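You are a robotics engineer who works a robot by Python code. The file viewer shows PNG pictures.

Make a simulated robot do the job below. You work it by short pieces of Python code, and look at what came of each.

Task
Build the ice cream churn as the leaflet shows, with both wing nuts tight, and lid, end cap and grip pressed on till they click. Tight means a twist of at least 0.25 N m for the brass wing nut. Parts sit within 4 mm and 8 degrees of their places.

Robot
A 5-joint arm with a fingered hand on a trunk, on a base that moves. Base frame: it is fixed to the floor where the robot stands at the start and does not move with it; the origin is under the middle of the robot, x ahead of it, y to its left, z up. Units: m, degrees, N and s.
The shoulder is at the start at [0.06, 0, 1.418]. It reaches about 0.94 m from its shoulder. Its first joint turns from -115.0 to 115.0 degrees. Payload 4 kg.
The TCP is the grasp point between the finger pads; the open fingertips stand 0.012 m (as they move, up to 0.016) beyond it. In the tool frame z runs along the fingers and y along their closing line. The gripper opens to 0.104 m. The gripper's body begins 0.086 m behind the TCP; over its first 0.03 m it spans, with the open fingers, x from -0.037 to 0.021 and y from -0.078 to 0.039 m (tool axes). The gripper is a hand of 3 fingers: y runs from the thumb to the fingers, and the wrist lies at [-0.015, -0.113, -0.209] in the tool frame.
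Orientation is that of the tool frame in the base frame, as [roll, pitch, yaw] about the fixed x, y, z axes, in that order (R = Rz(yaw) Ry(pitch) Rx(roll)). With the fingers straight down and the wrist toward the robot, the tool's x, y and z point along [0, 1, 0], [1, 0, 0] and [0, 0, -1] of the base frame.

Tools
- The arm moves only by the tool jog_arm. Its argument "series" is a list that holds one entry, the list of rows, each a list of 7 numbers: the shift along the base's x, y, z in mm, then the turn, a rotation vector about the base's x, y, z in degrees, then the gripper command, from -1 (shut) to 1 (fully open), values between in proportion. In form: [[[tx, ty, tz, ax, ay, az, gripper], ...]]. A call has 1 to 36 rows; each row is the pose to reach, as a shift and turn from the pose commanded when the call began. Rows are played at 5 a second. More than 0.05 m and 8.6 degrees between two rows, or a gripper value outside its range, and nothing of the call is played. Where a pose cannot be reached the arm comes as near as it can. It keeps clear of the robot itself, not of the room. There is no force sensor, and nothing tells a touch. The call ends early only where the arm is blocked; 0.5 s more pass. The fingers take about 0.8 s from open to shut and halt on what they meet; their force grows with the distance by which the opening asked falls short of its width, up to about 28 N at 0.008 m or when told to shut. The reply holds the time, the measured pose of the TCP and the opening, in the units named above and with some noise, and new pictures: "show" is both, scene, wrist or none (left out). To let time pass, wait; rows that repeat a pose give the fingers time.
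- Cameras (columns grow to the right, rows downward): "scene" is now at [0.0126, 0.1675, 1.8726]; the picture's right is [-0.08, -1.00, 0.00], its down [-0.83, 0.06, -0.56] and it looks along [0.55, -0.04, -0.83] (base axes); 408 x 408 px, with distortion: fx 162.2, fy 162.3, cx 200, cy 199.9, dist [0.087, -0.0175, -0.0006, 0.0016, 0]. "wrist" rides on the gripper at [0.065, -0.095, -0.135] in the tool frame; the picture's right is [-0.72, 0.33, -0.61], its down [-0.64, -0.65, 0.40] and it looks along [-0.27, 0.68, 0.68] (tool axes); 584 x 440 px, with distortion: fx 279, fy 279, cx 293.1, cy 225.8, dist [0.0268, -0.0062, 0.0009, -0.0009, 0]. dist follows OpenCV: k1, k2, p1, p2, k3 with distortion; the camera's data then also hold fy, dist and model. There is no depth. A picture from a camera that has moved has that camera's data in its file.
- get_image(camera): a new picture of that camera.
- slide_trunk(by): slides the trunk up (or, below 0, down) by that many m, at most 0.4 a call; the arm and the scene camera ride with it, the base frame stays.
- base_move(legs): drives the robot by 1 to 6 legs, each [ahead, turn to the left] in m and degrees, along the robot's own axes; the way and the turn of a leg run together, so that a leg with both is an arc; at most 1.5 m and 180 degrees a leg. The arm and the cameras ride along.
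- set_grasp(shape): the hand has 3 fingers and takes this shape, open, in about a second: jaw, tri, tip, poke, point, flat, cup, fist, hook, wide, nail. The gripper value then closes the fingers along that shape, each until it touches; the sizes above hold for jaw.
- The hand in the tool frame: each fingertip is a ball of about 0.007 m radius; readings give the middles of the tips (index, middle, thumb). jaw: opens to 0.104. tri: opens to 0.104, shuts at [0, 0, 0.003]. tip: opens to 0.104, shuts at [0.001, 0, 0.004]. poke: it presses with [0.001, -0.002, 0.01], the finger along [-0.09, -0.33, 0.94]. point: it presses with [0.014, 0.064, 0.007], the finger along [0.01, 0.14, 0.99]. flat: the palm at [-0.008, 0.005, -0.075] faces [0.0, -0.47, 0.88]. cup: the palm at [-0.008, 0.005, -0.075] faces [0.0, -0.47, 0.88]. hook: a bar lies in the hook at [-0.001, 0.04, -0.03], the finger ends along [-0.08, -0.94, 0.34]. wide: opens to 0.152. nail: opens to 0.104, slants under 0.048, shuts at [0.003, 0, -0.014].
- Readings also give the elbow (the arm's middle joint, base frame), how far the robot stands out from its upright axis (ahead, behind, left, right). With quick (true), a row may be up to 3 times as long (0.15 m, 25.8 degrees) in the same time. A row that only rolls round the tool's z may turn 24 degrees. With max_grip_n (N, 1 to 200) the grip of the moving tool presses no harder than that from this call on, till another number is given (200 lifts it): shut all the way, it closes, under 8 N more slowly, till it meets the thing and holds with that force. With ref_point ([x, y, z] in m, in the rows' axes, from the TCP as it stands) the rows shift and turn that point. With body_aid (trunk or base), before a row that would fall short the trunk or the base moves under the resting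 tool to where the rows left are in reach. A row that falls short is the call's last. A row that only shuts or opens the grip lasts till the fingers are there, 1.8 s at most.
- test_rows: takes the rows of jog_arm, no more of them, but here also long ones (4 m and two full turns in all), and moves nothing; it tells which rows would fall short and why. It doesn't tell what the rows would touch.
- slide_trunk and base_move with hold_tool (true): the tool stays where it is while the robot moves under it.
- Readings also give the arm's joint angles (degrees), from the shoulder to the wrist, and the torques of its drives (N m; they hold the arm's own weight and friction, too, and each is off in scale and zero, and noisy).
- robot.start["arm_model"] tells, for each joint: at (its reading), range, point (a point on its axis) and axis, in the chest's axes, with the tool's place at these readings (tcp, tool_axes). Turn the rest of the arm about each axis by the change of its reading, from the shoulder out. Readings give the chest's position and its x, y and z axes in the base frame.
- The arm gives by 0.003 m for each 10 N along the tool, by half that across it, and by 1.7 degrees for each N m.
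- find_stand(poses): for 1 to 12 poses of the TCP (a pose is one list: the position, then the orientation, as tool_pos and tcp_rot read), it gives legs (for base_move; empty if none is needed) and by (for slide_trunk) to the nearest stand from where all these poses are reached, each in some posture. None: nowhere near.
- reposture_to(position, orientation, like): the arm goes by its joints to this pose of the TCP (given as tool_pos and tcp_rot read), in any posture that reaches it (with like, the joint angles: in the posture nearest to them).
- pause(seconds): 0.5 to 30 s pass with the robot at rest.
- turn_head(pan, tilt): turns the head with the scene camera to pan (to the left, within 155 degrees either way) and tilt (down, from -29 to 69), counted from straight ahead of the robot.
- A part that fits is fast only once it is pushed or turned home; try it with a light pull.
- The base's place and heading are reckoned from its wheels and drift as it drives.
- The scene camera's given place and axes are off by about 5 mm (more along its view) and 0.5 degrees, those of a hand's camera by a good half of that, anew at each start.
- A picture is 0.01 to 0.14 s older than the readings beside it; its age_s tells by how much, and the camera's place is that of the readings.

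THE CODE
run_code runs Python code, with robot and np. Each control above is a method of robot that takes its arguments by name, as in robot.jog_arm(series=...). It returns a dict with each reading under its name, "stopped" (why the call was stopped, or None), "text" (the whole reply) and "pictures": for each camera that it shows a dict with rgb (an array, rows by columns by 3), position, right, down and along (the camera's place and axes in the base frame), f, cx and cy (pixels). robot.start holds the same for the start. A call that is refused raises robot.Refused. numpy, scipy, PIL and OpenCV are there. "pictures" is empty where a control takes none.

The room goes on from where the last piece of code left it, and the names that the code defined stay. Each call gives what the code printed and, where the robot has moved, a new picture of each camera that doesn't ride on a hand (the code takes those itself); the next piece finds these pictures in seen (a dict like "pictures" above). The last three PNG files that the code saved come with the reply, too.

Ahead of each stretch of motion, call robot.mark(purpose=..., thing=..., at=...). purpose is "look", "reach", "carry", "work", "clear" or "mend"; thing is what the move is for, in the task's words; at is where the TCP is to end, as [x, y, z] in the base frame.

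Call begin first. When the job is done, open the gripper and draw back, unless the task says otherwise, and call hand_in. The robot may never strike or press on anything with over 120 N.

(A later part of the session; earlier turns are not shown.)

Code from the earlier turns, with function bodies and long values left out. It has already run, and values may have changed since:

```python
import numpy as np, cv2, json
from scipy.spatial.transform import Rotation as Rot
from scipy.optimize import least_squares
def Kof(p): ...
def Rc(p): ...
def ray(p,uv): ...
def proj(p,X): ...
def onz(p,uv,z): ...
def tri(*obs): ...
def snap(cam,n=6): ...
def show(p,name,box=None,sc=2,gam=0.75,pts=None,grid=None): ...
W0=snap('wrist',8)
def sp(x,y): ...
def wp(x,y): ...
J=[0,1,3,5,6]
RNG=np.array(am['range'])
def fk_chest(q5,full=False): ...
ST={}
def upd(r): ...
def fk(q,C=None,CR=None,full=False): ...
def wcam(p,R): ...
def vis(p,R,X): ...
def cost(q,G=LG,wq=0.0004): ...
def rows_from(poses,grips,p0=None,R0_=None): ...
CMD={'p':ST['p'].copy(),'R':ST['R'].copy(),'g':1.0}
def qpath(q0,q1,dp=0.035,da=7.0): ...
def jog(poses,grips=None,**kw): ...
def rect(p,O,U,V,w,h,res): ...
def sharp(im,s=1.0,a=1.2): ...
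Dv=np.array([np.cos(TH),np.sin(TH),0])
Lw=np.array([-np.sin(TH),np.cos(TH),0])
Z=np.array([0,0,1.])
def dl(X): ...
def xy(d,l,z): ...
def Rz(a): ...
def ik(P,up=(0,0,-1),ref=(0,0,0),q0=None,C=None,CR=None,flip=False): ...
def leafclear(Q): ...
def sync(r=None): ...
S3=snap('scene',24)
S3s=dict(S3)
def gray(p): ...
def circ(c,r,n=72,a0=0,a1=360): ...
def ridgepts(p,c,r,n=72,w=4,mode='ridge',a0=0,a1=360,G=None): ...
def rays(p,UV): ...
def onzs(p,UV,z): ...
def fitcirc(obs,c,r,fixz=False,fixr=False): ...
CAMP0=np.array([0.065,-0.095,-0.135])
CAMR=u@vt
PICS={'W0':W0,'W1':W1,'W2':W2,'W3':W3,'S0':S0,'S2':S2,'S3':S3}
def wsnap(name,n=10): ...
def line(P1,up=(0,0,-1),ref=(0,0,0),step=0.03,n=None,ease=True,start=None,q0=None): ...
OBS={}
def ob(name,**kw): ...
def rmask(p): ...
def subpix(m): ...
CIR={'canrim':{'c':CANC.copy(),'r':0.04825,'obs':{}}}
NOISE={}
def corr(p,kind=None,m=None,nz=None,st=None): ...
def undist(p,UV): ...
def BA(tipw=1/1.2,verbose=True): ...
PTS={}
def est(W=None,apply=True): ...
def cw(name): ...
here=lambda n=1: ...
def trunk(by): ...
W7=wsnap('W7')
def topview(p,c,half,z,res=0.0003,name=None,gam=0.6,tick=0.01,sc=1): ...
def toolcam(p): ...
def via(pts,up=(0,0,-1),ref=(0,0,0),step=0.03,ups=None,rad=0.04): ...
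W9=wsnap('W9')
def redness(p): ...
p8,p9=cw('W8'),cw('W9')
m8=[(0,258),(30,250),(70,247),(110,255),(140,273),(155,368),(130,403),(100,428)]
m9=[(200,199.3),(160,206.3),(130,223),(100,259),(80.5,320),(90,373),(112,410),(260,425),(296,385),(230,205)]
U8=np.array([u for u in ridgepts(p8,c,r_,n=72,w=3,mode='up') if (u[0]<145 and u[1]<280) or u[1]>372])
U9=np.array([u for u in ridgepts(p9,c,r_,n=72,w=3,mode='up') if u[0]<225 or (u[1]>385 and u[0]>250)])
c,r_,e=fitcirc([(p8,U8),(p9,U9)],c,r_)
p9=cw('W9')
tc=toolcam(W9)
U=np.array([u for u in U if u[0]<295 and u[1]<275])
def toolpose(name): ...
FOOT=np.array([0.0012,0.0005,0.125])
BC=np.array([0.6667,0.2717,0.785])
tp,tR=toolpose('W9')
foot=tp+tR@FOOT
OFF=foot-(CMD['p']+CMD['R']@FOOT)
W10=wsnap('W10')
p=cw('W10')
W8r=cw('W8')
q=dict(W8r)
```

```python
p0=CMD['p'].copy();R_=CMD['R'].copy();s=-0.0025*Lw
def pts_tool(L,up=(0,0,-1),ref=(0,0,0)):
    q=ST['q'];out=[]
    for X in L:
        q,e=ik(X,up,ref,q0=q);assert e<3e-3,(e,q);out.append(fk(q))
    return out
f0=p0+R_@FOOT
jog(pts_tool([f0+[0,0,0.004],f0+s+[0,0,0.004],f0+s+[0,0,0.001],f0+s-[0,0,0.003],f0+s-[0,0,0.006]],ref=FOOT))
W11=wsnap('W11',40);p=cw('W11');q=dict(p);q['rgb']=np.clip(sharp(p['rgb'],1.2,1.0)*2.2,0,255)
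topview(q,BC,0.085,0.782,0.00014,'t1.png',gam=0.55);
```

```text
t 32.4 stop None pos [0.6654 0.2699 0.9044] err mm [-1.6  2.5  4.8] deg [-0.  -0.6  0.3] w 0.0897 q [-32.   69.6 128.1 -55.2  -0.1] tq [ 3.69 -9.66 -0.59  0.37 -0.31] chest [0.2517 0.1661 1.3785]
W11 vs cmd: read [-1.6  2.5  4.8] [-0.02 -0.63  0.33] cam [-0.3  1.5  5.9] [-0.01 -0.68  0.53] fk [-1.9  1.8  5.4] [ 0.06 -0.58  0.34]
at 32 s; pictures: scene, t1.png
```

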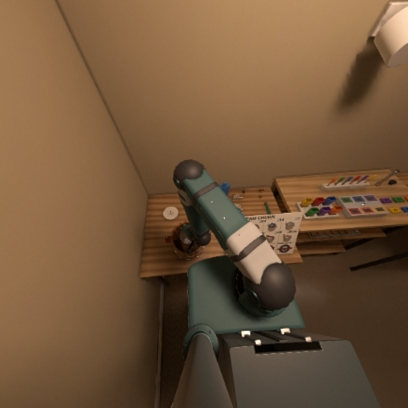

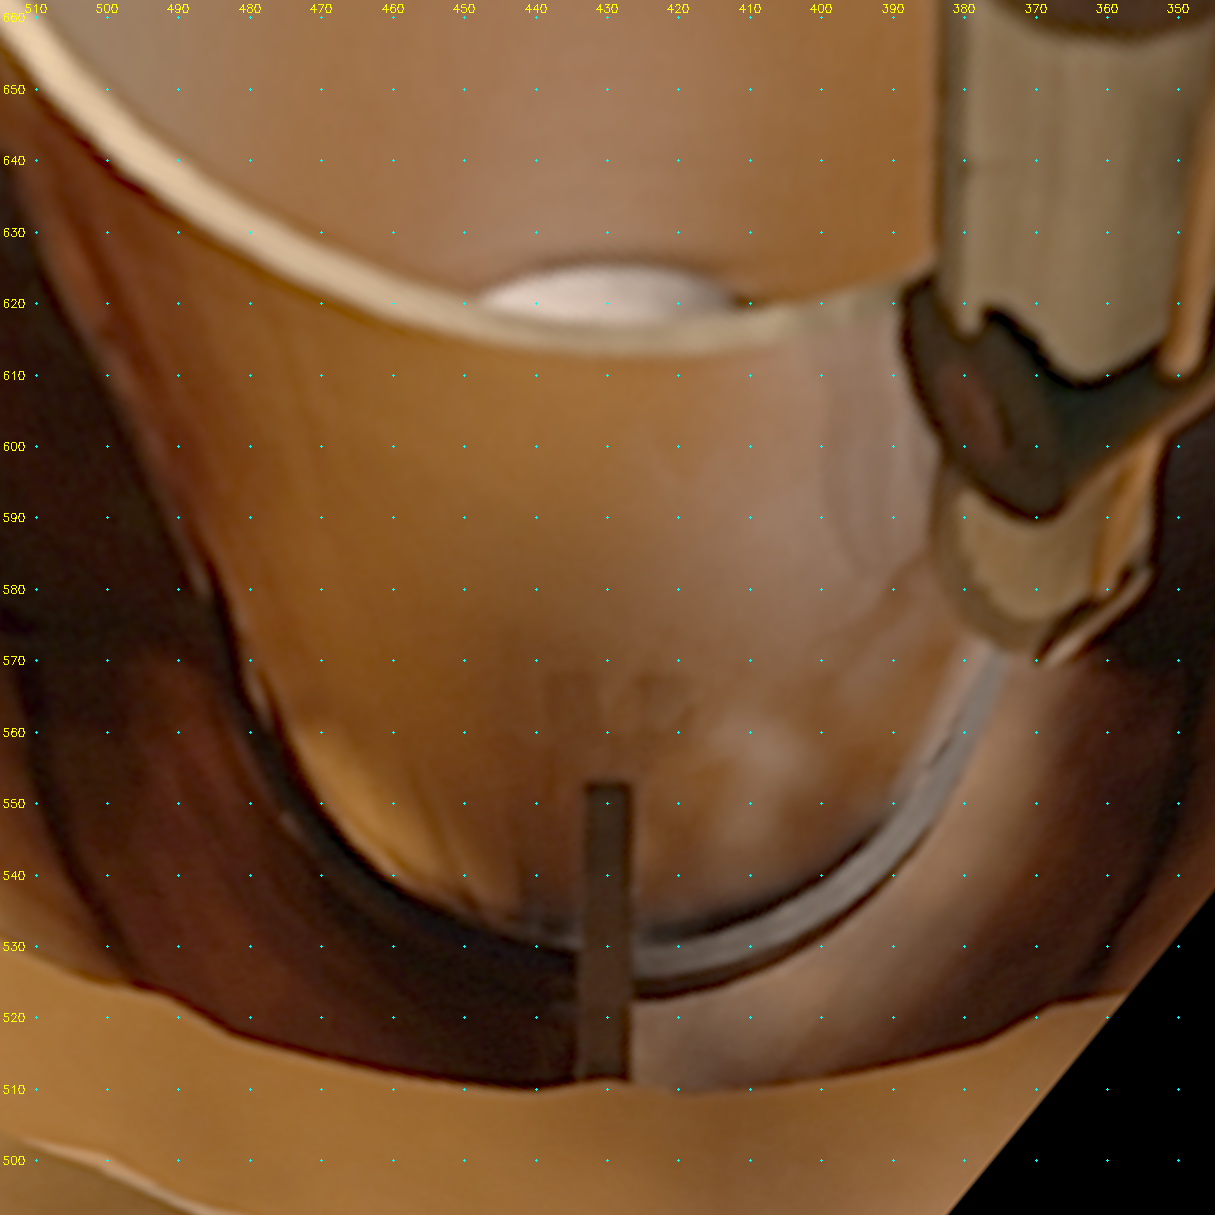

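```python
robot.mark(purpose='clear',thing='can',at=[0.68,0.26,1.02])
P=[(p0,R_),(p0,R_)];jog(P,[0.3,0.62])
jog(line(p0+[0.0,0.0,0.10]),0.62)
W12=wsnap('W12',20);p=cw('W12')
c,r_=np.array([*BC[:2],0.925]),0.0487
for i in range(2):
    U=np.array([u for u in ridgepts(p,c,r_,n=72,w=5) if not(u[0]>215 and u[1]>335)]);c,r_,e=fitcirc([(p,U)],c,r_,fixr=True)
print(c,e)
show(W12,'w12.png',(0,100,330,440),sc=4,pts=np.vstack([U,proj(p,circ([*BC[:2],0.91],0.0923,72))]),gam=0.55,grid=20)
```

```text
t 33.7 stop None pos [0.6656 0.2729 0.9037] err mm [-2.   3.1 -1.9] deg [ 0.3 -0.3  0.2] w 0.1243 q [-32.6  69.5 128.1 -54.9   0.4] tq [  0.42 -14.01   0.42  -0.58  -0.05] chest [0.2533 0.1645 1.3783]
t 35.0 stop None pos [0.6655 0.2697 1.0058] err mm [-2.1 -0.1  0.2] deg [ 0.2 -0.5 -0. ] w 0.1247 q [-32.4  49.8 140.2 -47.3   0.2] tq [  0.42 -12.47  -0.84  -0.53  -0.06] chest [0.2532 0.1645 1.3783]
W12 vs cmd: read [-2.1 -0.1  0.2] [ 0.24 -0.45 -0.04] cam [-1.4  1.5 -0.4] [ 0.25 -0.43  0.06] fk [-3.6  0.2 -1.1] [ 0.2  -0.25  0.01]
[0.6677 0.2714 0.9249] 0.15802509896796246
at 35 s; pictures: scene, w12.png
```

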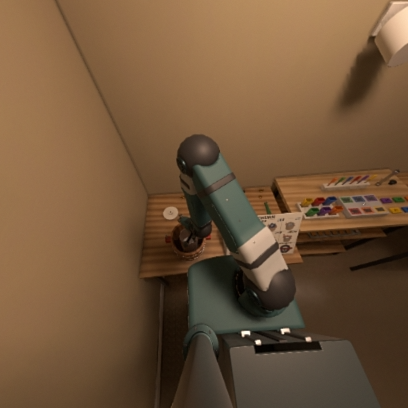

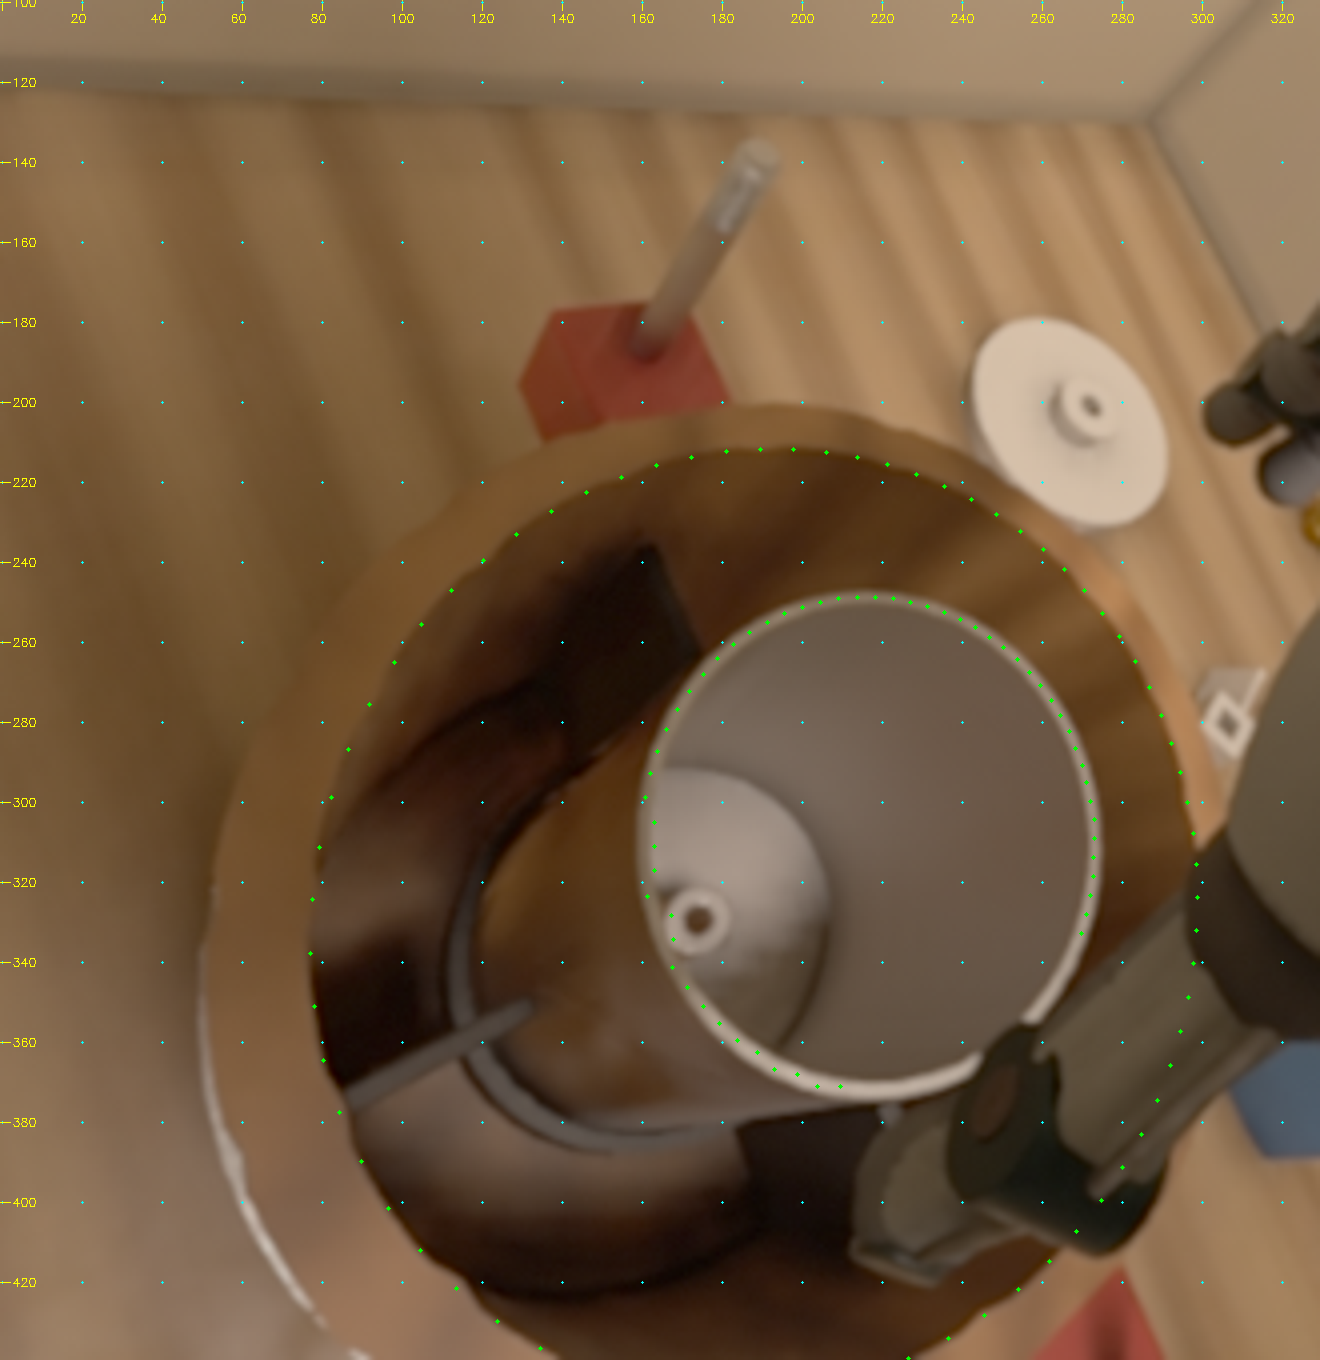

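```python
CIR['can2']={'c':c.copy(),'r':0.0487,'obs':{'W12':U}}
tc=toolcam(W10)
for k in('W10','W11'):
    cc=onz(cw(k),proj(tc,[0,0,-0.0215]),0.925)
    CIR['can2']['obs'][k]=np.array([u for u in ridgepts(cw(k),cc,0.0487,n=48,w=5) if u[0]<295 and u[1]<275])
del CIR['can2']['obs']['W11']
for k in('W10','W12'):
    U=np.array([u for u in ridgepts(cw(k),CIR['bucketrim']['c'],0.0923,n=72,w=4,mode='up') if u[0]<200 or (u[1]<260 and u[0]<280)]);CIR['bucketrim']['obs'][k]=U
ob('lidhole',W8=(170.3,201.5),W12=(272.3,201));ob('ribL',W10=(220,221));ob('ribN',W9=(138.3,345.3),W10=(175.7,331),W11=(175.7,331),W12=(132.3,351.3));del OBS['ribN']['W11']
ob('lugL',W9=(143.5,162),W12=(137.7,177.3))
BA();print({n:(CIR[n]['c'],CIR[n]['r']) for n in CIR},{n:PTS[n] for n in('lidhole','ribL','ribN','lugL','tablecorner')})
ZT=0.764
def packpts(x,g):
    "x=(d,l of tab, n deg) ; g=(ri,ro,half,h,tabw,tabt,tabh)"
    ri,ro,ha,h,tw,tt,th=g;n=np.radians(x[2]);rm=(ri+ro)/2;z0=ZT if len(x)<4 else x[3]
    N=np.cos(n)*Dv+np.sin(n)*Lw;T=np.cross(Z,N);O=xy(x[0],x[1],z0)-rm*N;o={}
    for s,sn in((1,'p'),(-1,'m')):
        u=np.cos(np.radians(ha))*N+s*np.sin(np.radians(ha))*T
        for r,rn,k in((ri,'i',-1),(ro,'o',1)):
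            o['b'+rn+sn]=O+r*u;o['t'+rn+sn]=O+r*u+h*Z;o['T'+rn+sn]=O+(rm+k*tt/2)*N+s*tw/2*T+(h+th)*Z
    W=[]
    for a in np.radians(np.linspace(-ha,ha,13)):
        for r in(ri,ro):
            for z in(0,h): W.append(O+r*(np.cos(a)*N+np.sin(a)*T)+z*Z)
    for a,b in(('Tip','Top'),('Top','Tom'),('Tom','Tim'),('Tim','Tip')):
        for t in(0,.25,.5,.75): W.append(o[a]*(1-t)+o[b]*t)
    o['wire']=np.array(W);return o
PO={2:{'W7':dict(tip=(43,129.5),top=(42,118.7),tim=(94,161),tom=(109,160),bip=(40.7,174),bim=(84.5,198),bom=(97.5,196),Tip=(69.5,118.3),Top=(76,113.5),Tom=(94.3,124),Tim=(89,130))},
3:{'W7':dict(tom=(148.7,180),tim=(159.5,177),tip=(198,196),top=(201.3,206),bom=(132.5,211),bop=(179.5,230.5),Tom=(175.3,182),Tim=(178.5,178),Tip=(191.7,184),Top=(189.5,189)),'W4':dict(bop=(28.5,185),top=(26,105)),'W3':dict(bop=(30,217),top=(29,170))},
4:{'W7':dict(top=(114,328.5),tip=(113.3,345.5),bip=(98,355.5),bop=(97.5,340),bim=(139.5,375.5),tim=(165,369))},
1:{'W7':dict(tip=(35.3,272.3),top=(29.5,288),bop=(30.5,310.5))}}
PX={1:np.array([0.78,0.30,160.]),2:np.array([0.975,0.30,0.]),3:np.array([0.975,0.15,185.]),4:np.array([0.72,0.1,0.])}
PG=np.array([0.057,0.08,38,0.115,0.03,0.014,0.03])
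def fitpacks(ids,geo=True):
    global PG
    def f(x):
        g=x[3*len(ids):] if geo else PG;o=[]
        for i,k in enumerate(ids):
            M=packpts(x[3*i:3*i+3],g)
            for im,ob_ in PO[k].items(): o.append((proj(CW[im],[M[n] for n in ob_])-np.array(list(ob_.values()))).ravel())
        return np.concatenate(o)
    CW={im:cw(im) for k in ids for im in PO[k]}
    x0=np.r_[np.ravel([PX[k] for k in ids]),PG if geo else []]
    s=least_squares(f,x0,x_scale=np.where(np.abs(x0)>2,1,0.001)+0*x0,loss='soft_l1')
    for i,k in enumerate(ids): PX[k]=s.x[3*i:3*i+3]
    if geo: PG=s.x[3*len(ids):]
    print(PX,PG,'rms',np.sqrt(np.mean(s.fun**2)))
fitpacks([1,2,3,4])
show(W7,'w7.png',(0,100,330,440),sc=4,pts=np.vstack([proj(cw('W7'),packpts(PX[k],PG)['wire']) for k in PX]))
show(S3s,'s3.png',(130,155,300,275),9,pts=np.vstack([proj(cw('S3'),packpts(PX[k],PG)['wire']) for k in PX]))
```

```text
rms 0.9460162615701447 mount [ 1.3736  0.3149 -1.0769] [-0.2793  0.4546  0.1317] sd [0.6297 0.7344 1.9469] [0.1338 0.1045 0.1476]
scene [ 0. -0. -0.] [ 0. -0. -0.] stn {0: array([-0.,  0., -0.]), 1: array([0., 0., 0.])} tipres [-0.9631  1.4491  0.1553  1.0196  1.0091 -2.1862  0.3209 -0.2456]
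{'canrim': (array([ 0.7727, -0.2728,  0.9099]), np.float64(0.048821945764279326)), 'bucketrim': (array([0.667 , 0.2719, 0.9086]), np.float64(0.09283651909342207)), 'can2': (array([0.6673, 0.2721, 0.9243]), np.float64(0.048651441924066105))} {'lidhole': array([0.9436, 0.3295, 0.7824]), 'ribL': array([0.6825, 0.3261, 0.8694]), 'ribN': array([0.6114, 0.2869, 0.8714]), 'lugL': array([0.6866, 0.4033, 0.9085]), 'tablecorner': array([ 0.9113, -0.5027,  0.7637])}
{1: array([  0.7573,   0.2877, 160.1513]), 2: array([ 0.9712,  0.2979, -8.4939]), 3: array([  0.9535,   0.1417, 179.7498]), 4: array([  0.719 ,   0.0949, -12.7281])} [ 0.0619  0.0829 35.3933  0.1193  0.0244  0.0126  0.0402] rms 0.6485856238754812
at 35 s; pictures: w7.png, s3.png
```

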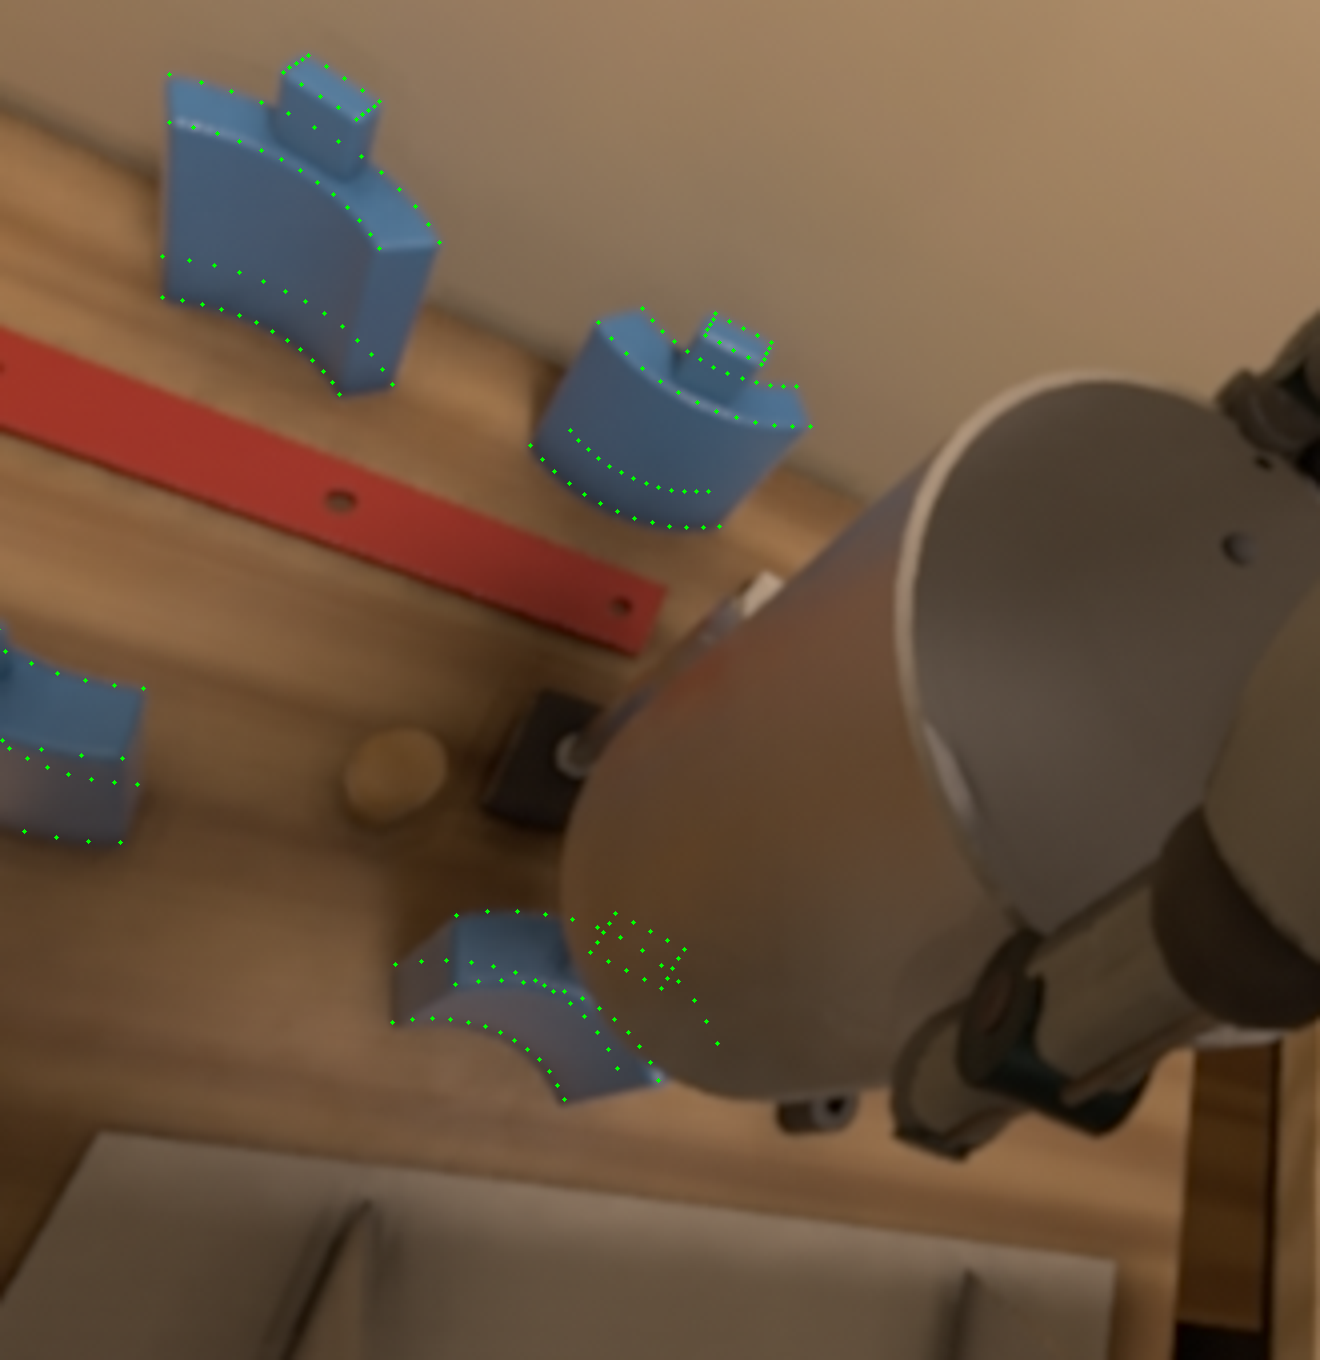

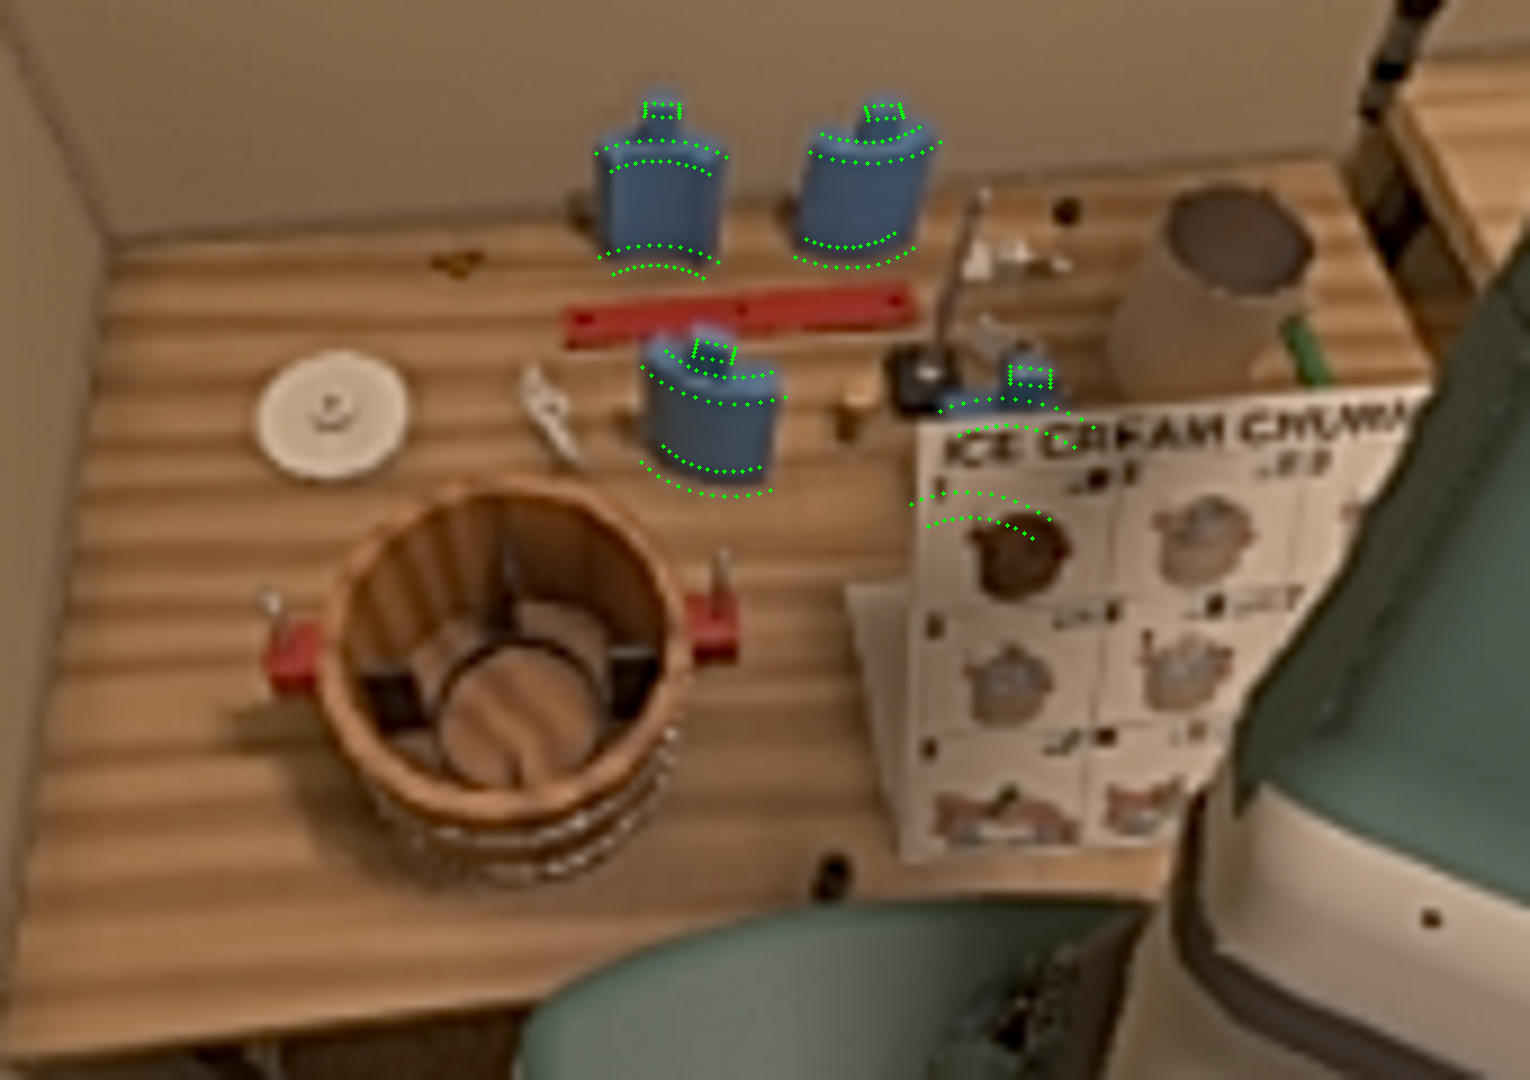

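```python
ob('padA',S3=(243,183));ob('crankpin');ob('lidhole',S3=(166.3,199.4),S2=(170.5,214));ob('tablecorner',S3=(277.5,172),S2=(268,188.7))
ob('bridgecorner',S3=(230.7,185.7),S2=(226.8,201.7));ob('canc',S3=(267.3,181.2),S2=(256.8,200),W3=proj(cw('W3'),CIR['canrim']['c']),W4=proj(cw('W4'),CIR['canrim']['c']))
ob('buck',S3=(185.6,226.8),S2=(187,241),S0=(177.7,200.2),W9=proj(cw('W9'),CIR['bucketrim']['c']),W8=proj(cw('W8'),CIR['bucketrim']['c']))
ob('leafTL',W0=(310.8,134.8),W1=(329.3,32.5),S0=(211.8,189),S3=(231.5,201.5),S2=(226,220.5))
ob('leafBL',W0=(160.8,283.8),S0=(207.3,226.2),S3=(229.7,250.2))
ob('studRtop',W0=(231.2,106),S3=(209.7,216),S0=(195.1,196.4))
ob('lugRc',W0=(213.3,150.8),W8=(157.5,431.5))
del OBS['lugRc']
ob('sp1',W0=(142.3,240.8),S0=(200.3,224.8),S3=(222.3,251))
ob('shafttop',S3=(238.9,176),S0=(226.3,172.3));ob('shaftfoot',W7=(143.5,288.3),W8=(299.5,388),S3=(232.7,196))
BA()
for n in('leafTL','leafBL','studRtop','sp1','shafttop','shaftfoot','lidhole','tablecorner','leafback','spacer2','padA','padB','nut2','crankhole','crankpin'): print(n,dl(PTS[n]))
print('leafTR',dl(onz(cw('S0'),(279.5,198),PTS['leafTL'][2])),'shoulder',dl(fk(ST['q'],full=True)[2][1]))
show(S3,'s3.png',(140,240,240,408),6,grid=20,gam=0.5)
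```

```text
rms 0.921566000104917 mount [ 0.933   0.0179 -1.6132] [-0.3507  0.5239  0.2326] sd [0.5665 0.6752 1.8075] [0.115  0.0981 0.1158]
scene [ 1.8094 -4.5772  5.4393] [-0.4471 -0.095   0.0586] stn {0: array([ 0.0058, -0.0045, -0.0156]), 1: array([0., 0., 0.])} tipres [-0.766   1.4957  0.3173  0.9932  1.1395 -2.129   0.4192 -0.2562]
leafTL [0.6247 0.2017 1.0273]
leafBL [0.4764 0.2018 0.764 ]
studRtop [0.5819 0.3085 0.9811]
sp1 [0.464  0.2497 0.8036]
shafttop [0.8083 0.1188 0.9948]
shaftfoot [0.8133 0.1174 0.7909]
lidhole [0.8319 0.5552 0.7817]
tablecorner [ 1.0073 -0.2581  0.7647]
leafback [ 0.66   -0.2133  0.7723]
spacer2 [ 0.701  -0.0325  0.802 ]
padA [0.9154 0.0298 0.7947]
padB [0.8239 0.0438 0.7953]
nut2 [ 0.967  -0.1722  0.7738]
crankhole [ 0.7667 -0.171   0.7705]
crankpin [ 0.8386 -0.1697  0.808 ]
leafTR [ 0.6193 -0.2148  1.0273] shoulder [0.2639 0.2213 1.3784]
at 35 s; pictures: s3.png
```

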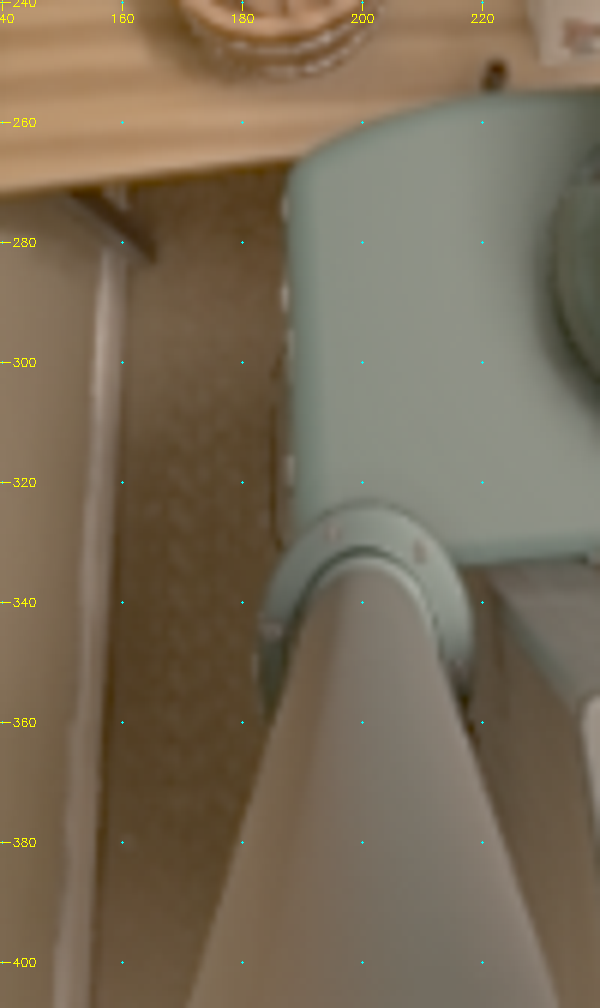

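```python
def seg(a,b,r0,r1,n): return [[*(np.array(a)*(1-t)+np.array(b)*t),r0*(1-t)+r1*t] for t in np.linspace(0,1,n)]
def hand_spheres(w):
    ty=w/2+0.007;S=[]
    for x in(0.007,-0.012):
        mid=[x,min(ty*0.6+0.027,0.064),-0.035]
        S+=seg([x,ty,0.003],mid,0.007,0.010,4)[1:]+seg(mid,[x,0.028,-0.08],0.010,0.014,4)[1:]
    mid=[0,-min(ty*0.6+0.025,0.06),-0.035]
    S+=seg([0,-ty,0.002],mid,0.007,0.011,4)[1:]+seg(mid,[-0.002,-0.035,-0.095],0.011,0.022,4)[1:]
    S+=seg([-0.006,0.014,-0.10],[-0.008,-0.052,-0.112],0.028,0.029,4)+seg([-0.012,-0.02,-0.125],[-0.015,-0.07,-0.153],0.032,0.04,3)
    S+=seg([-0.015,-0.07,-0.153],[-0.015,-0.113,-0.209],0.042,0.05,3)[1:]
    S+=seg([0.068,-0.103,-0.143],[0.02,-0.08,-0.15],0.024,0.02,3)
    return np.array(S)
def sd_box(Q,lo,hi):
    d=np.maximum(np.array(lo)-Q,Q-np.array(hi));return np.linalg.norm(np.maximum(d,0),axis=1)+np.minimum(d.max(1),0)
def sd_tube(Q,c,r0,r1,z0,z1):
    r=np.hypot(Q[:,0]-c[0],Q[:,1]-c[1]);return sd_box(np.c_[r,Q[:,2]],[r0 if r0>0 else -1,z0],[r1,z1])
def sd_leaf(Q):
    a=np.array([0.4764,0.764]);b=np.array([0.6247,1.0273]);P=Q[:,[0,2]];t=np.clip((P-a)@(b-a)/((b-a)@(b-a)),0,1)
    dd=np.linalg.norm(P-a-t[:,None]*(b-a),axis=1);return np.hypot(dd,np.maximum(np.maximum(Q[:,1]-0.203,-0.217-Q[:,1]),0))-0.003
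BD=dl(CIR['bucketrim']['c'])[:2]
def sd_pack(Q,x):
    n=np.radians(x[2]);z0=ZT if len(x)<4 else x[3];u=(Q[:,0]-x[0])*np.cos(n)+(Q[:,1]-x[1])*np.sin(n);v=-(Q[:,0]-x[0])*np.sin(n)+(Q[:,1]-x[1])*np.cos(n)
    r=np.hypot(u+0.072,v);a=np.abs(np.arctan2(v,u+0.072))*0.072
    return np.minimum(sd_box(np.c_[r,a,Q[:,2]],[0.061,-1,z0],[0.083,0.045,z0+0.12]),sd_box(np.c_[u,v,Q[:,2]],[-0.0063,-0.0125,z0],[0.0063,0.0125,z0+0.16]))
OBST={'table':lambda Q:sd_box(Q,[0.41,-0.26,0.7],[1.01,0.74,ZT]),'wall':lambda Q:np.minimum(1.02-Q[:,0],0.745-Q[:,1]),'leaflet':sd_leaf,
 'leafribs':lambda Q:np.minimum(sd_box(Q,[0.5,0.105,ZT],[0.655,0.125,0.86]),sd_box(Q,[0.5,-0.14,ZT],[0.655,-0.12,0.86])),
 'bucket':lambda Q:sd_tube(Q,BD,0.09,0.105,ZT,0.909),'can':lambda Q:sd_tube(Q,BD,0.047,0.05,ZT,0.9245),
 'studL':lambda Q:sd_tube(Q,BD+[0.001,0.12],0,0.004,0.88,0.982),'studR':lambda Q:sd_tube(Q,BD-[0.001,0.12],0,0.004,0.88,0.982),
 'lugs':lambda Q:np.minimum(sd_box(Q,[BD[0]-.015,BD[1]+.1,.88],[BD[0]+.015,BD[1]+.133,.909]),sd_box(Q,[BD[0]-.015,BD[1]-.133,.88],[BD[0]+.015,BD[1]-.1,.909])),
 'shaft':lambda Q:sd_tube(Q,[0.812,0.118],0,0.007,ZT,0.997),'block':lambda Q:sd_box(Q,[0.78,0.088,ZT],[0.845,0.148,0.792]),'grip':lambda Q:sd_tube(Q,[0.77,0.19],0,0.016,ZT,0.84),
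 'cabinet':lambda Q:sd_box(Q,[0.58,-1.2,0],[1.02,-0.28,0.86])}
for k in PX: OBST['pack%d'%k]=(lambda k:lambda Q:sd_pack(Q,PX[k]))(k)
def qof(p,R,q0,C=None,CR=None):
    f=lambda q:(lambda a:np.r_[(a[0]-p)*10,Rot.from_matrix(a[1]@R.T).as_rotvec()])(fk(q,C,CR))
    return least_squares(f,q0,x_scale=50).x
def clear(poses,w=0.03,held=None,skip=(),q0=None,C=None,CR=None,top=4,pr=True):
    S=hand_spheres(w);q=ST['q'] if q0 is None else q0;best={}
    if held is not None: S=np.vstack([S,held])
    for i,(p,R) in enumerate(poses):
        q=qof(p,R,q,C,CR);pts=fk(q,C,CR,True)[2]
        A=np.array(seg(pts[3],pts[2],0.045,0.055,8)+seg(pts[2],pts[1],0.055,0.06,6))
        Q=dl(np.vstack([S[:,:3]@R.T+p,A[:,:3]]));r=np.r_[S[:,3],A[:,3]]
        for n,f in OBST.items():
            if n in skip: continue
            d=f(Q)-r;j=np.argmin(d)
            if n not in best or d[j]<best[n][0]: best[n]=(d[j],i,S[j,:3].round(3).tolist() if j<len(S) else 'arm')
    o=sorted(best.items(),key=lambda t:t[1][0])[:top]
    if pr: print('clear:',[(n,round(v[0]*1e3),v[1],v[2]) for n,v in o])
    return o[0][1][0]
def upv(phi=0,eps=0):
    "tool-frame up vector: phi>0 leans the hand left (closing line turns left), eps>0 lowers the fingers"
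    phi,eps=np.radians([phi,eps]);return -np.array([-np.sin(phi)*np.cos(eps),np.sin(eps),np.cos(phi)*np.cos(eps)])
def head(R,v=(0,1,0)): u=R@np.array(v,float);return np.degrees(np.arctan2(u@Lw,u@Dv))
def solve_phi(P,heading,eps=0,ref=(0,0,0),flip=False,C=None,CR=None,lo=-70,hi=70):
    from scipy.optimize import brentq
    def f(ph):
        q,e=ik(P,upv(ph,eps),ref,C=C,CR=CR,flip=flip);solve_phi.q=q;solve_phi.e=e;return (head(fk(q,C,CR)[1])-heading+180)%360-180
    ph=brentq(f,lo,hi,xtol=1e-3);f(ph);return ph
def pocket(n,r=0.0725,z=0.779): return np.array([BD[0]+r*np.cos(np.radians(n)),BD[1]+r*np.sin(np.radians(n)),n,z])
TABREF=np.array([-0.0025,0,0.003])
g3=xy(PX[3][0],PX[3][1],ZT+0.152)
ph=solve_phi(g3,PX[3][2]-180,ref=TABREF);print(ph,solve_phi.q)
pk=pocket(45.3)
for fl in(1,-1):
  for z in(1.10,0.931):
    q,e=ik(xy(pk[0],pk[1],z),upv(ph),TABREF,flip=fl);print(fl,q,e,head(fk(q)[1]));clear([fk(q)],0.013,q0=q)
```

```text
-5.235169641160362 [ 5.9555 81.321  62.4902 -1.1318 -8.6477]
1 [-37.6661  53.5842  84.1396  79.5887 171.35  ] 9.254356145283098e-09 -136.6257103569815
clear: [('wall', 140, 0, [-0.015, -0.113, -0.209]), ('studL', 145, 0, [-0.012, 0.021, -0.01]), ('can', 179, 0, [0.007, 0.021, -0.01]), ('studR', 192, 0, [0.007, 0.021, -0.01])]
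1 [-37.6656  76.4003  70.931   69.9813 171.35  ] 9.25435610031596e-09 -136.62622697366453
clear: [('can', 10, 0, [0.007, 0.021, -0.01]), ('bucket', 27, 0, [0.0, -0.02, -0.01]), ('lugs', 61, 0, [-0.012, 0.021, -0.01]), ('studL', 70, 0, [-0.012, 0.021, -0.01])]
-1 [ -39.0413   53.3277   84.6424   78.1662 -172.    ] 0.1743549473713511 -148.53189313431216
clear: [('wall', 131, 0, [-0.015, -0.113, -0.209]), ('studL', 140, 0, [-0.012, 0.021, -0.01]), ('can', 179, 0, [-0.012, 0.021, -0.01]), ('studR', 194, 0, [0.007, 0.021, -0.01])]
-1 [ -39.0407   76.1542   71.5062   68.4759 -172.    ] 0.1743549480305371 -148.53244587124533
clear: [('can', 11, 0, [-0.012, 0.021, -0.01]), ('bucket', 28, 0, [0.0, -0.02, -0.01]), ('lugs', 54, 0, [-0.012, 0.021, -0.01]), ('studL', 58, 0, [-0.006, 0.014, -0.1])]
at 35 s; pictures: none, as the robot has not moved
```

```python
def lam(q): return 180-(q[1]+q[2]+q[3])
def ik2(P,la,roll,ref=(0,0,0),q0=None,C=None,CR=None):
    ref=np.array(ref,float);P=np.array(P,float);q0=ST['q'] if q0 is None else q0
    mk=lambda x:np.array([x[0],x[1],x[2],180-la-x[1]-x[2],roll])
    def f(x): p,R=fk(mk(x),C,CR);return p+R@ref-P
    lo,hi=RNG[J[:3],0],RNG[J[:3],1];lo=lo.copy();lo[2]=13
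    r=least_squares(f,np.clip(q0[:3],lo+.1,hi-.1),bounds=(lo,hi),x_scale=50,xtol=1e-10,ftol=1e-12,gtol=1e-12)
    q=mk(r.x);return q,np.linalg.norm(r.fun)+max(0,abs(q[3])-114)*1e-3+max(0,abs(roll)-172)*1e-3
def cmdq(): return qof(CMD['p'],CMD['R'],ST['q'])
def path(wps,ref=(0,0,0),step=0.032,astep=7.0,rad=0.05,n=None,ease=0.4,q0=None,C=None,CR=None):
    "wps: (point, lean, roll); None keeps the previous value"
    ref=np.array(ref,float);q=cmdq() if q0 is None else q0;p,R=(CMD['p'],CMD['R']) if q0 is None else fk(q0,C,CR);k=step/astep
    W=[np.r_[p+R@ref,lam(q)*k,q[4]*k]]
    for w in wps:
        w=list(w) if isinstance(w,tuple) else [w]
        w+=[None]*(3-len(w));W.append(np.r_[W[-1][:3] if w[0] is None else w[0],W[-1][3] if w[1] is None else w[1]*k,W[-1][4] if w[2] is None else w[2]*k])
    nr=lambda v:max(np.linalg.norm(v[:3]),np.linalg.norm(v[3:]),1e-9)
    D=[W[0]];cur=W[0]
    for i in range(1,len(W)-1):
        l0=nr(W[i]-W[i-1]);l1=nr(W[i+1]-W[i]);r0=min(rad,l0*.5,l1*.5);a=W[i]+(W[i-1]-W[i])*r0/l0;b=W[i]+(W[i+1]-W[i])*r0/l1
        D+=[(1-t)**2*a+2*t*(1-t)*W[i]+t*t*b for t in np.linspace(0,1,12)]
    D.append(W[-1]);D=np.array(D);S=np.r_[0,np.cumsum([nr(v) for v in np.diff(D,axis=0)])]
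    m=n or max(1,int(np.ceil(S[-1]/step)))
    while True:
        s=np.linspace(0,1,m+1)[1:];s=((1-ease)*s+ease*(3*s**2-2*s**3))*S[-1];qq=q;out=[]
        for t in s:
            X=np.array([np.interp(t,S,D[:,j]) for j in range(5)])
            qq,e=ik2(X[:3],X[3]/k,X[4]/k,ref,qq,C,CR);assert e<3e-4,('ik',e,qq,dl(X[:3]));out.append(fk(qq,C,CR))
        A=[(p,R)]+out
        if all(np.linalg.norm(a[0]-b[0])<0.048 and np.degrees(Rot.from_matrix(a[1]@b[1].T).magnitude())<8.4 for a,b in zip(A,A[1:])): break
        m+=1
    path.q=qq
    return out
def gv(w,full=0.104): return float(np.clip(2*w/full-1,-1,1))
def ramp(g0,g1,n,a=0,b=1): return [float(g0+(g1-g0)*np.clip((t-a)/(b-a),0,1)) for t in np.linspace(0,1,n+1)[1:]]
OFF=np.array([-0.002,0.0005,-0.0012])
ph=solve_phi(g3,PX[3][2]-180,ref=TABREF);qg=solve_phi.q
P=path([xy(0.62,0.40,1.07),xy(0.88,0.18,1.07),(g3+[0,0,0.05]-OFF,lam(qg),qg[4])],ref=TABREF);print(len(P));clear(P,0.1)
robot.mark(purpose='reach',thing='ice pack',at=list(map(float,g3)))
r=upd(robot.set_grasp(shape='jaw'))
jog(P,ramp(1,gv(0.04),len(P),0.3,0.9));print(ST['fingertips'])
W=wsnap('W13');p=cw('W13')
show(W,'w.png',(0,60,440,440),sc=3.3,grid=20,pts=np.vstack([proj(p,packpts(PX[k],PG)['wire']) for k in(2,3)]))
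```

```text
17
clear: [('wall', -7, 16, [0.007, 0.061, -0.035]), ('shaft', 60, 14, [0.0, -0.058, -0.01]), ('pack3', 67, 16, [0.0, -0.058, -0.01]), ('studR', 93, 0, [0.0, -0.058, -0.01])]
t 39.7 stop None pos [ 0.9596 -0.0982  0.9678] err mm [-1.7  1.2 -2.2] deg [ 0.1 -0.3 -0. ] w 0.0405 q [ 5.9 73.7 69.3 -0.4 -8.6] tq [  0.26 -20.6   -6.05  -0.6   -0.05] chest [0.2533 0.1643 1.3784]
[[0.0062, 0.0257, 0.0045], [-0.01, 0.0273, 0.0035], [0.0002, -0.0281, 0.0027]]
W13 vs cmd: read [-1.7  1.2 -2.2] [ 0.05 -0.32 -0.05] cam [-1.2  2.1 -2.4] [-0.02 -0.12  0.06] fk [-2.5  1.3 -2.4] [ 0.   -0.09 -0.  ]
at 40 s; pictures: scene, w.png
```

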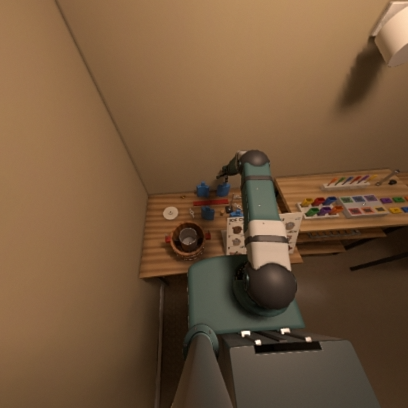

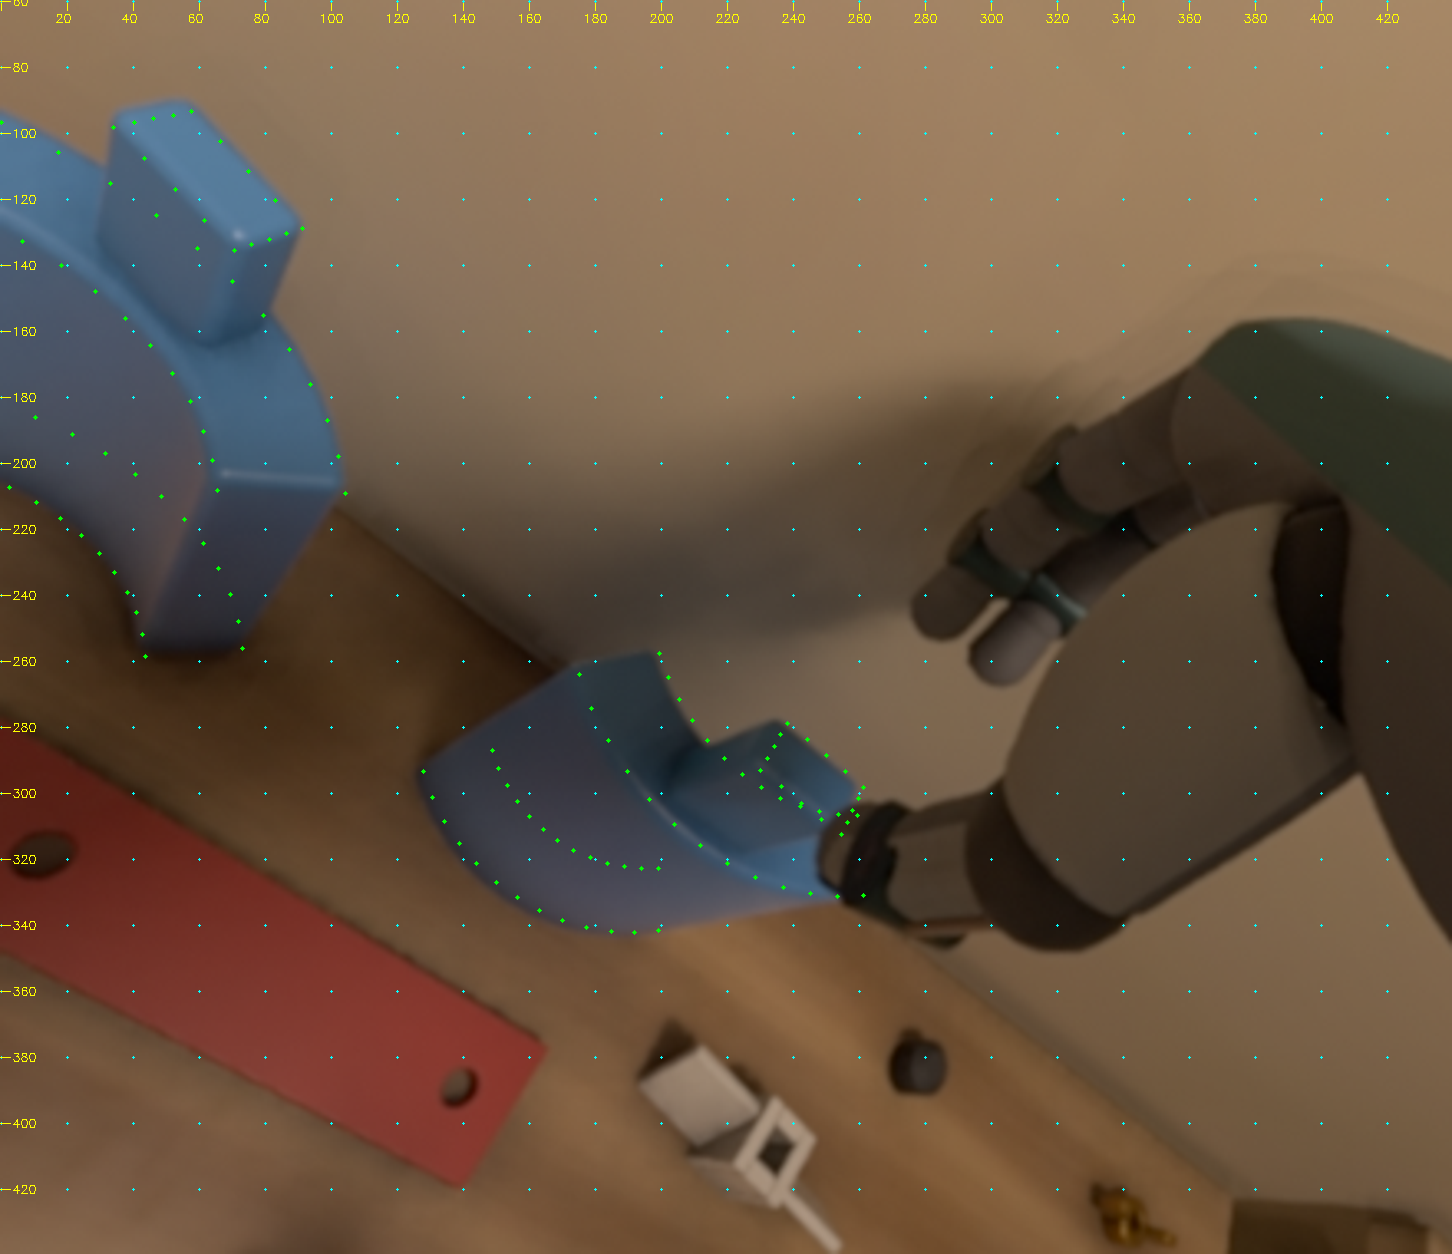

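```python
ob('padA',W13=(234.7,408.7));ob('bridgecorner',W13=(165.7,377));ob('brM',W7=(84.5,224.5),W13=(12.5,318.5));ob('brR',W7=(154.7,250.8),W13=(138.7,388.8));ob('nut2',W13=(341,426.5));del OBS['nut2']['W13']
ob('cap',W13=(279.5,382.5),W5=(184,167.5),W4=(162.5,204.5),W6=(148.3,221.3))
BA()
PO[2]['W13']=dict(Tip=(33.5,95.5),Top=(57,90.5),Tom=(91,126.5),Tim=(70.5,133.5),tim=(65.5,203.5),tom=(104,206),bim=(42,257.5),bom=(72,257))
PO[3]['W13']=dict(tom=(173,261),tim=(198.5,257),bom=(126,293),Tim=(235.5,277.5),Tip=(261,298))
fitpacks([1,2,3,4]);print({n:dl(PTS[n]) for n in('cap','brM','brR','padA','tablecorner')})
def offs(name):
    tp,tR=toolpose(name);return tp-PICS[name]['cp']
print(offs('W13'))
OFF=offs('W13')*0.7+OFF*0.3
g3=xy(PX[3][0],PX[3][1],ZT+PG[3]+PG[6]-0.009)
P=path([g3-OFF],ref=TABREF,n=4);assert clear(P,0.034,skip=('pack3',))>0.005
jog(P+P[-1:]*2,[gv(0.034)]*4+[-1,-1]);print(ST['fingertips'])
W=wsnap('W14');p=cw('W14')
show(W,'w.png',(0,60,440,440),sc=3.3,grid=20,pts=np.vstack([proj(p,packpts(PX[k],PG)['wire']) for k in(2,3)]))
```

```text
rms 0.9108819590125148 mount [ 1.006   0.2288 -2.2844] [-0.3212  0.4946  0.1634] sd [0.5596 0.6465 1.7957] [0.11   0.0929 0.1033]
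scene [ 2.021  -4.4204  5.7305] [-0.4624 -0.1124  0.0235] stn {0: array([ 0.0062, -0.0046, -0.016 ]), 1: array([0., 0., 0.])} tipres [-0.7321  1.4031  0.2902  0.8877  1.1548 -2.154   0.3776 -0.2966]
{1: array([  0.7573,   0.2888, 159.4808]), 2: array([ 0.9716,  0.2987, -8.373 ]), 3: array([  0.9527,   0.1426, 179.545 ]), 4: array([  0.7188,   0.0959, -12.8411])} [ 0.0607  0.0818 36.0941  0.1206  0.0248  0.0127  0.0396] rms 0.7089265993878542
{'cap': array([ 0.9703, -0.0331,  0.7716]), 'brM': array([0.8944, 0.2437, 0.7699]), 'brR': array([0.8931, 0.1242, 0.7713]), 'padA': array([0.9151, 0.0304, 0.7941]), 'tablecorner': array([ 1.0074, -0.2578,  0.7644])}
[-0.0011  0.0016 -0.002 ]
clear: [('wall', 13, 0, [0.007, 0.041, -0.035]), ('shaft', 64, 3, [-0.015, -0.07, -0.153]), ('pack2', 97, 3, [0.0, -0.029, -0.01]), ('pack1', 145, 3, [0.068, -0.103, -0.143])]
t 42.6 stop None pos [ 0.9599 -0.0978  0.9186] err mm [-0.2  1.3 -1.1] deg [ 0.  -0.4 -0. ] w 0.0091 q [ 5.9 81.  63.4 -2.  -8.6] tq [  0.36 -20.13  -6.24  -0.6   -0.07] chest [0.2533 0.1643 1.3783]
[[0.0051, 0.0076, 0.0038], [-0.0116, 0.0077, 0.0036], [0.0005, -0.0154, 0.0029]]
W14 vs cmd: read [-0.2  1.3 -1.1] [ 0.02 -0.42 -0.03] cam [-0.5  2.1 -0.6] [-0.13 -0.35  0.1 ] fk [-2.1  1.3 -1. ] [-0.08 -0.27 -0.  ]
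at 43 s; pictures: scene, w.png
```

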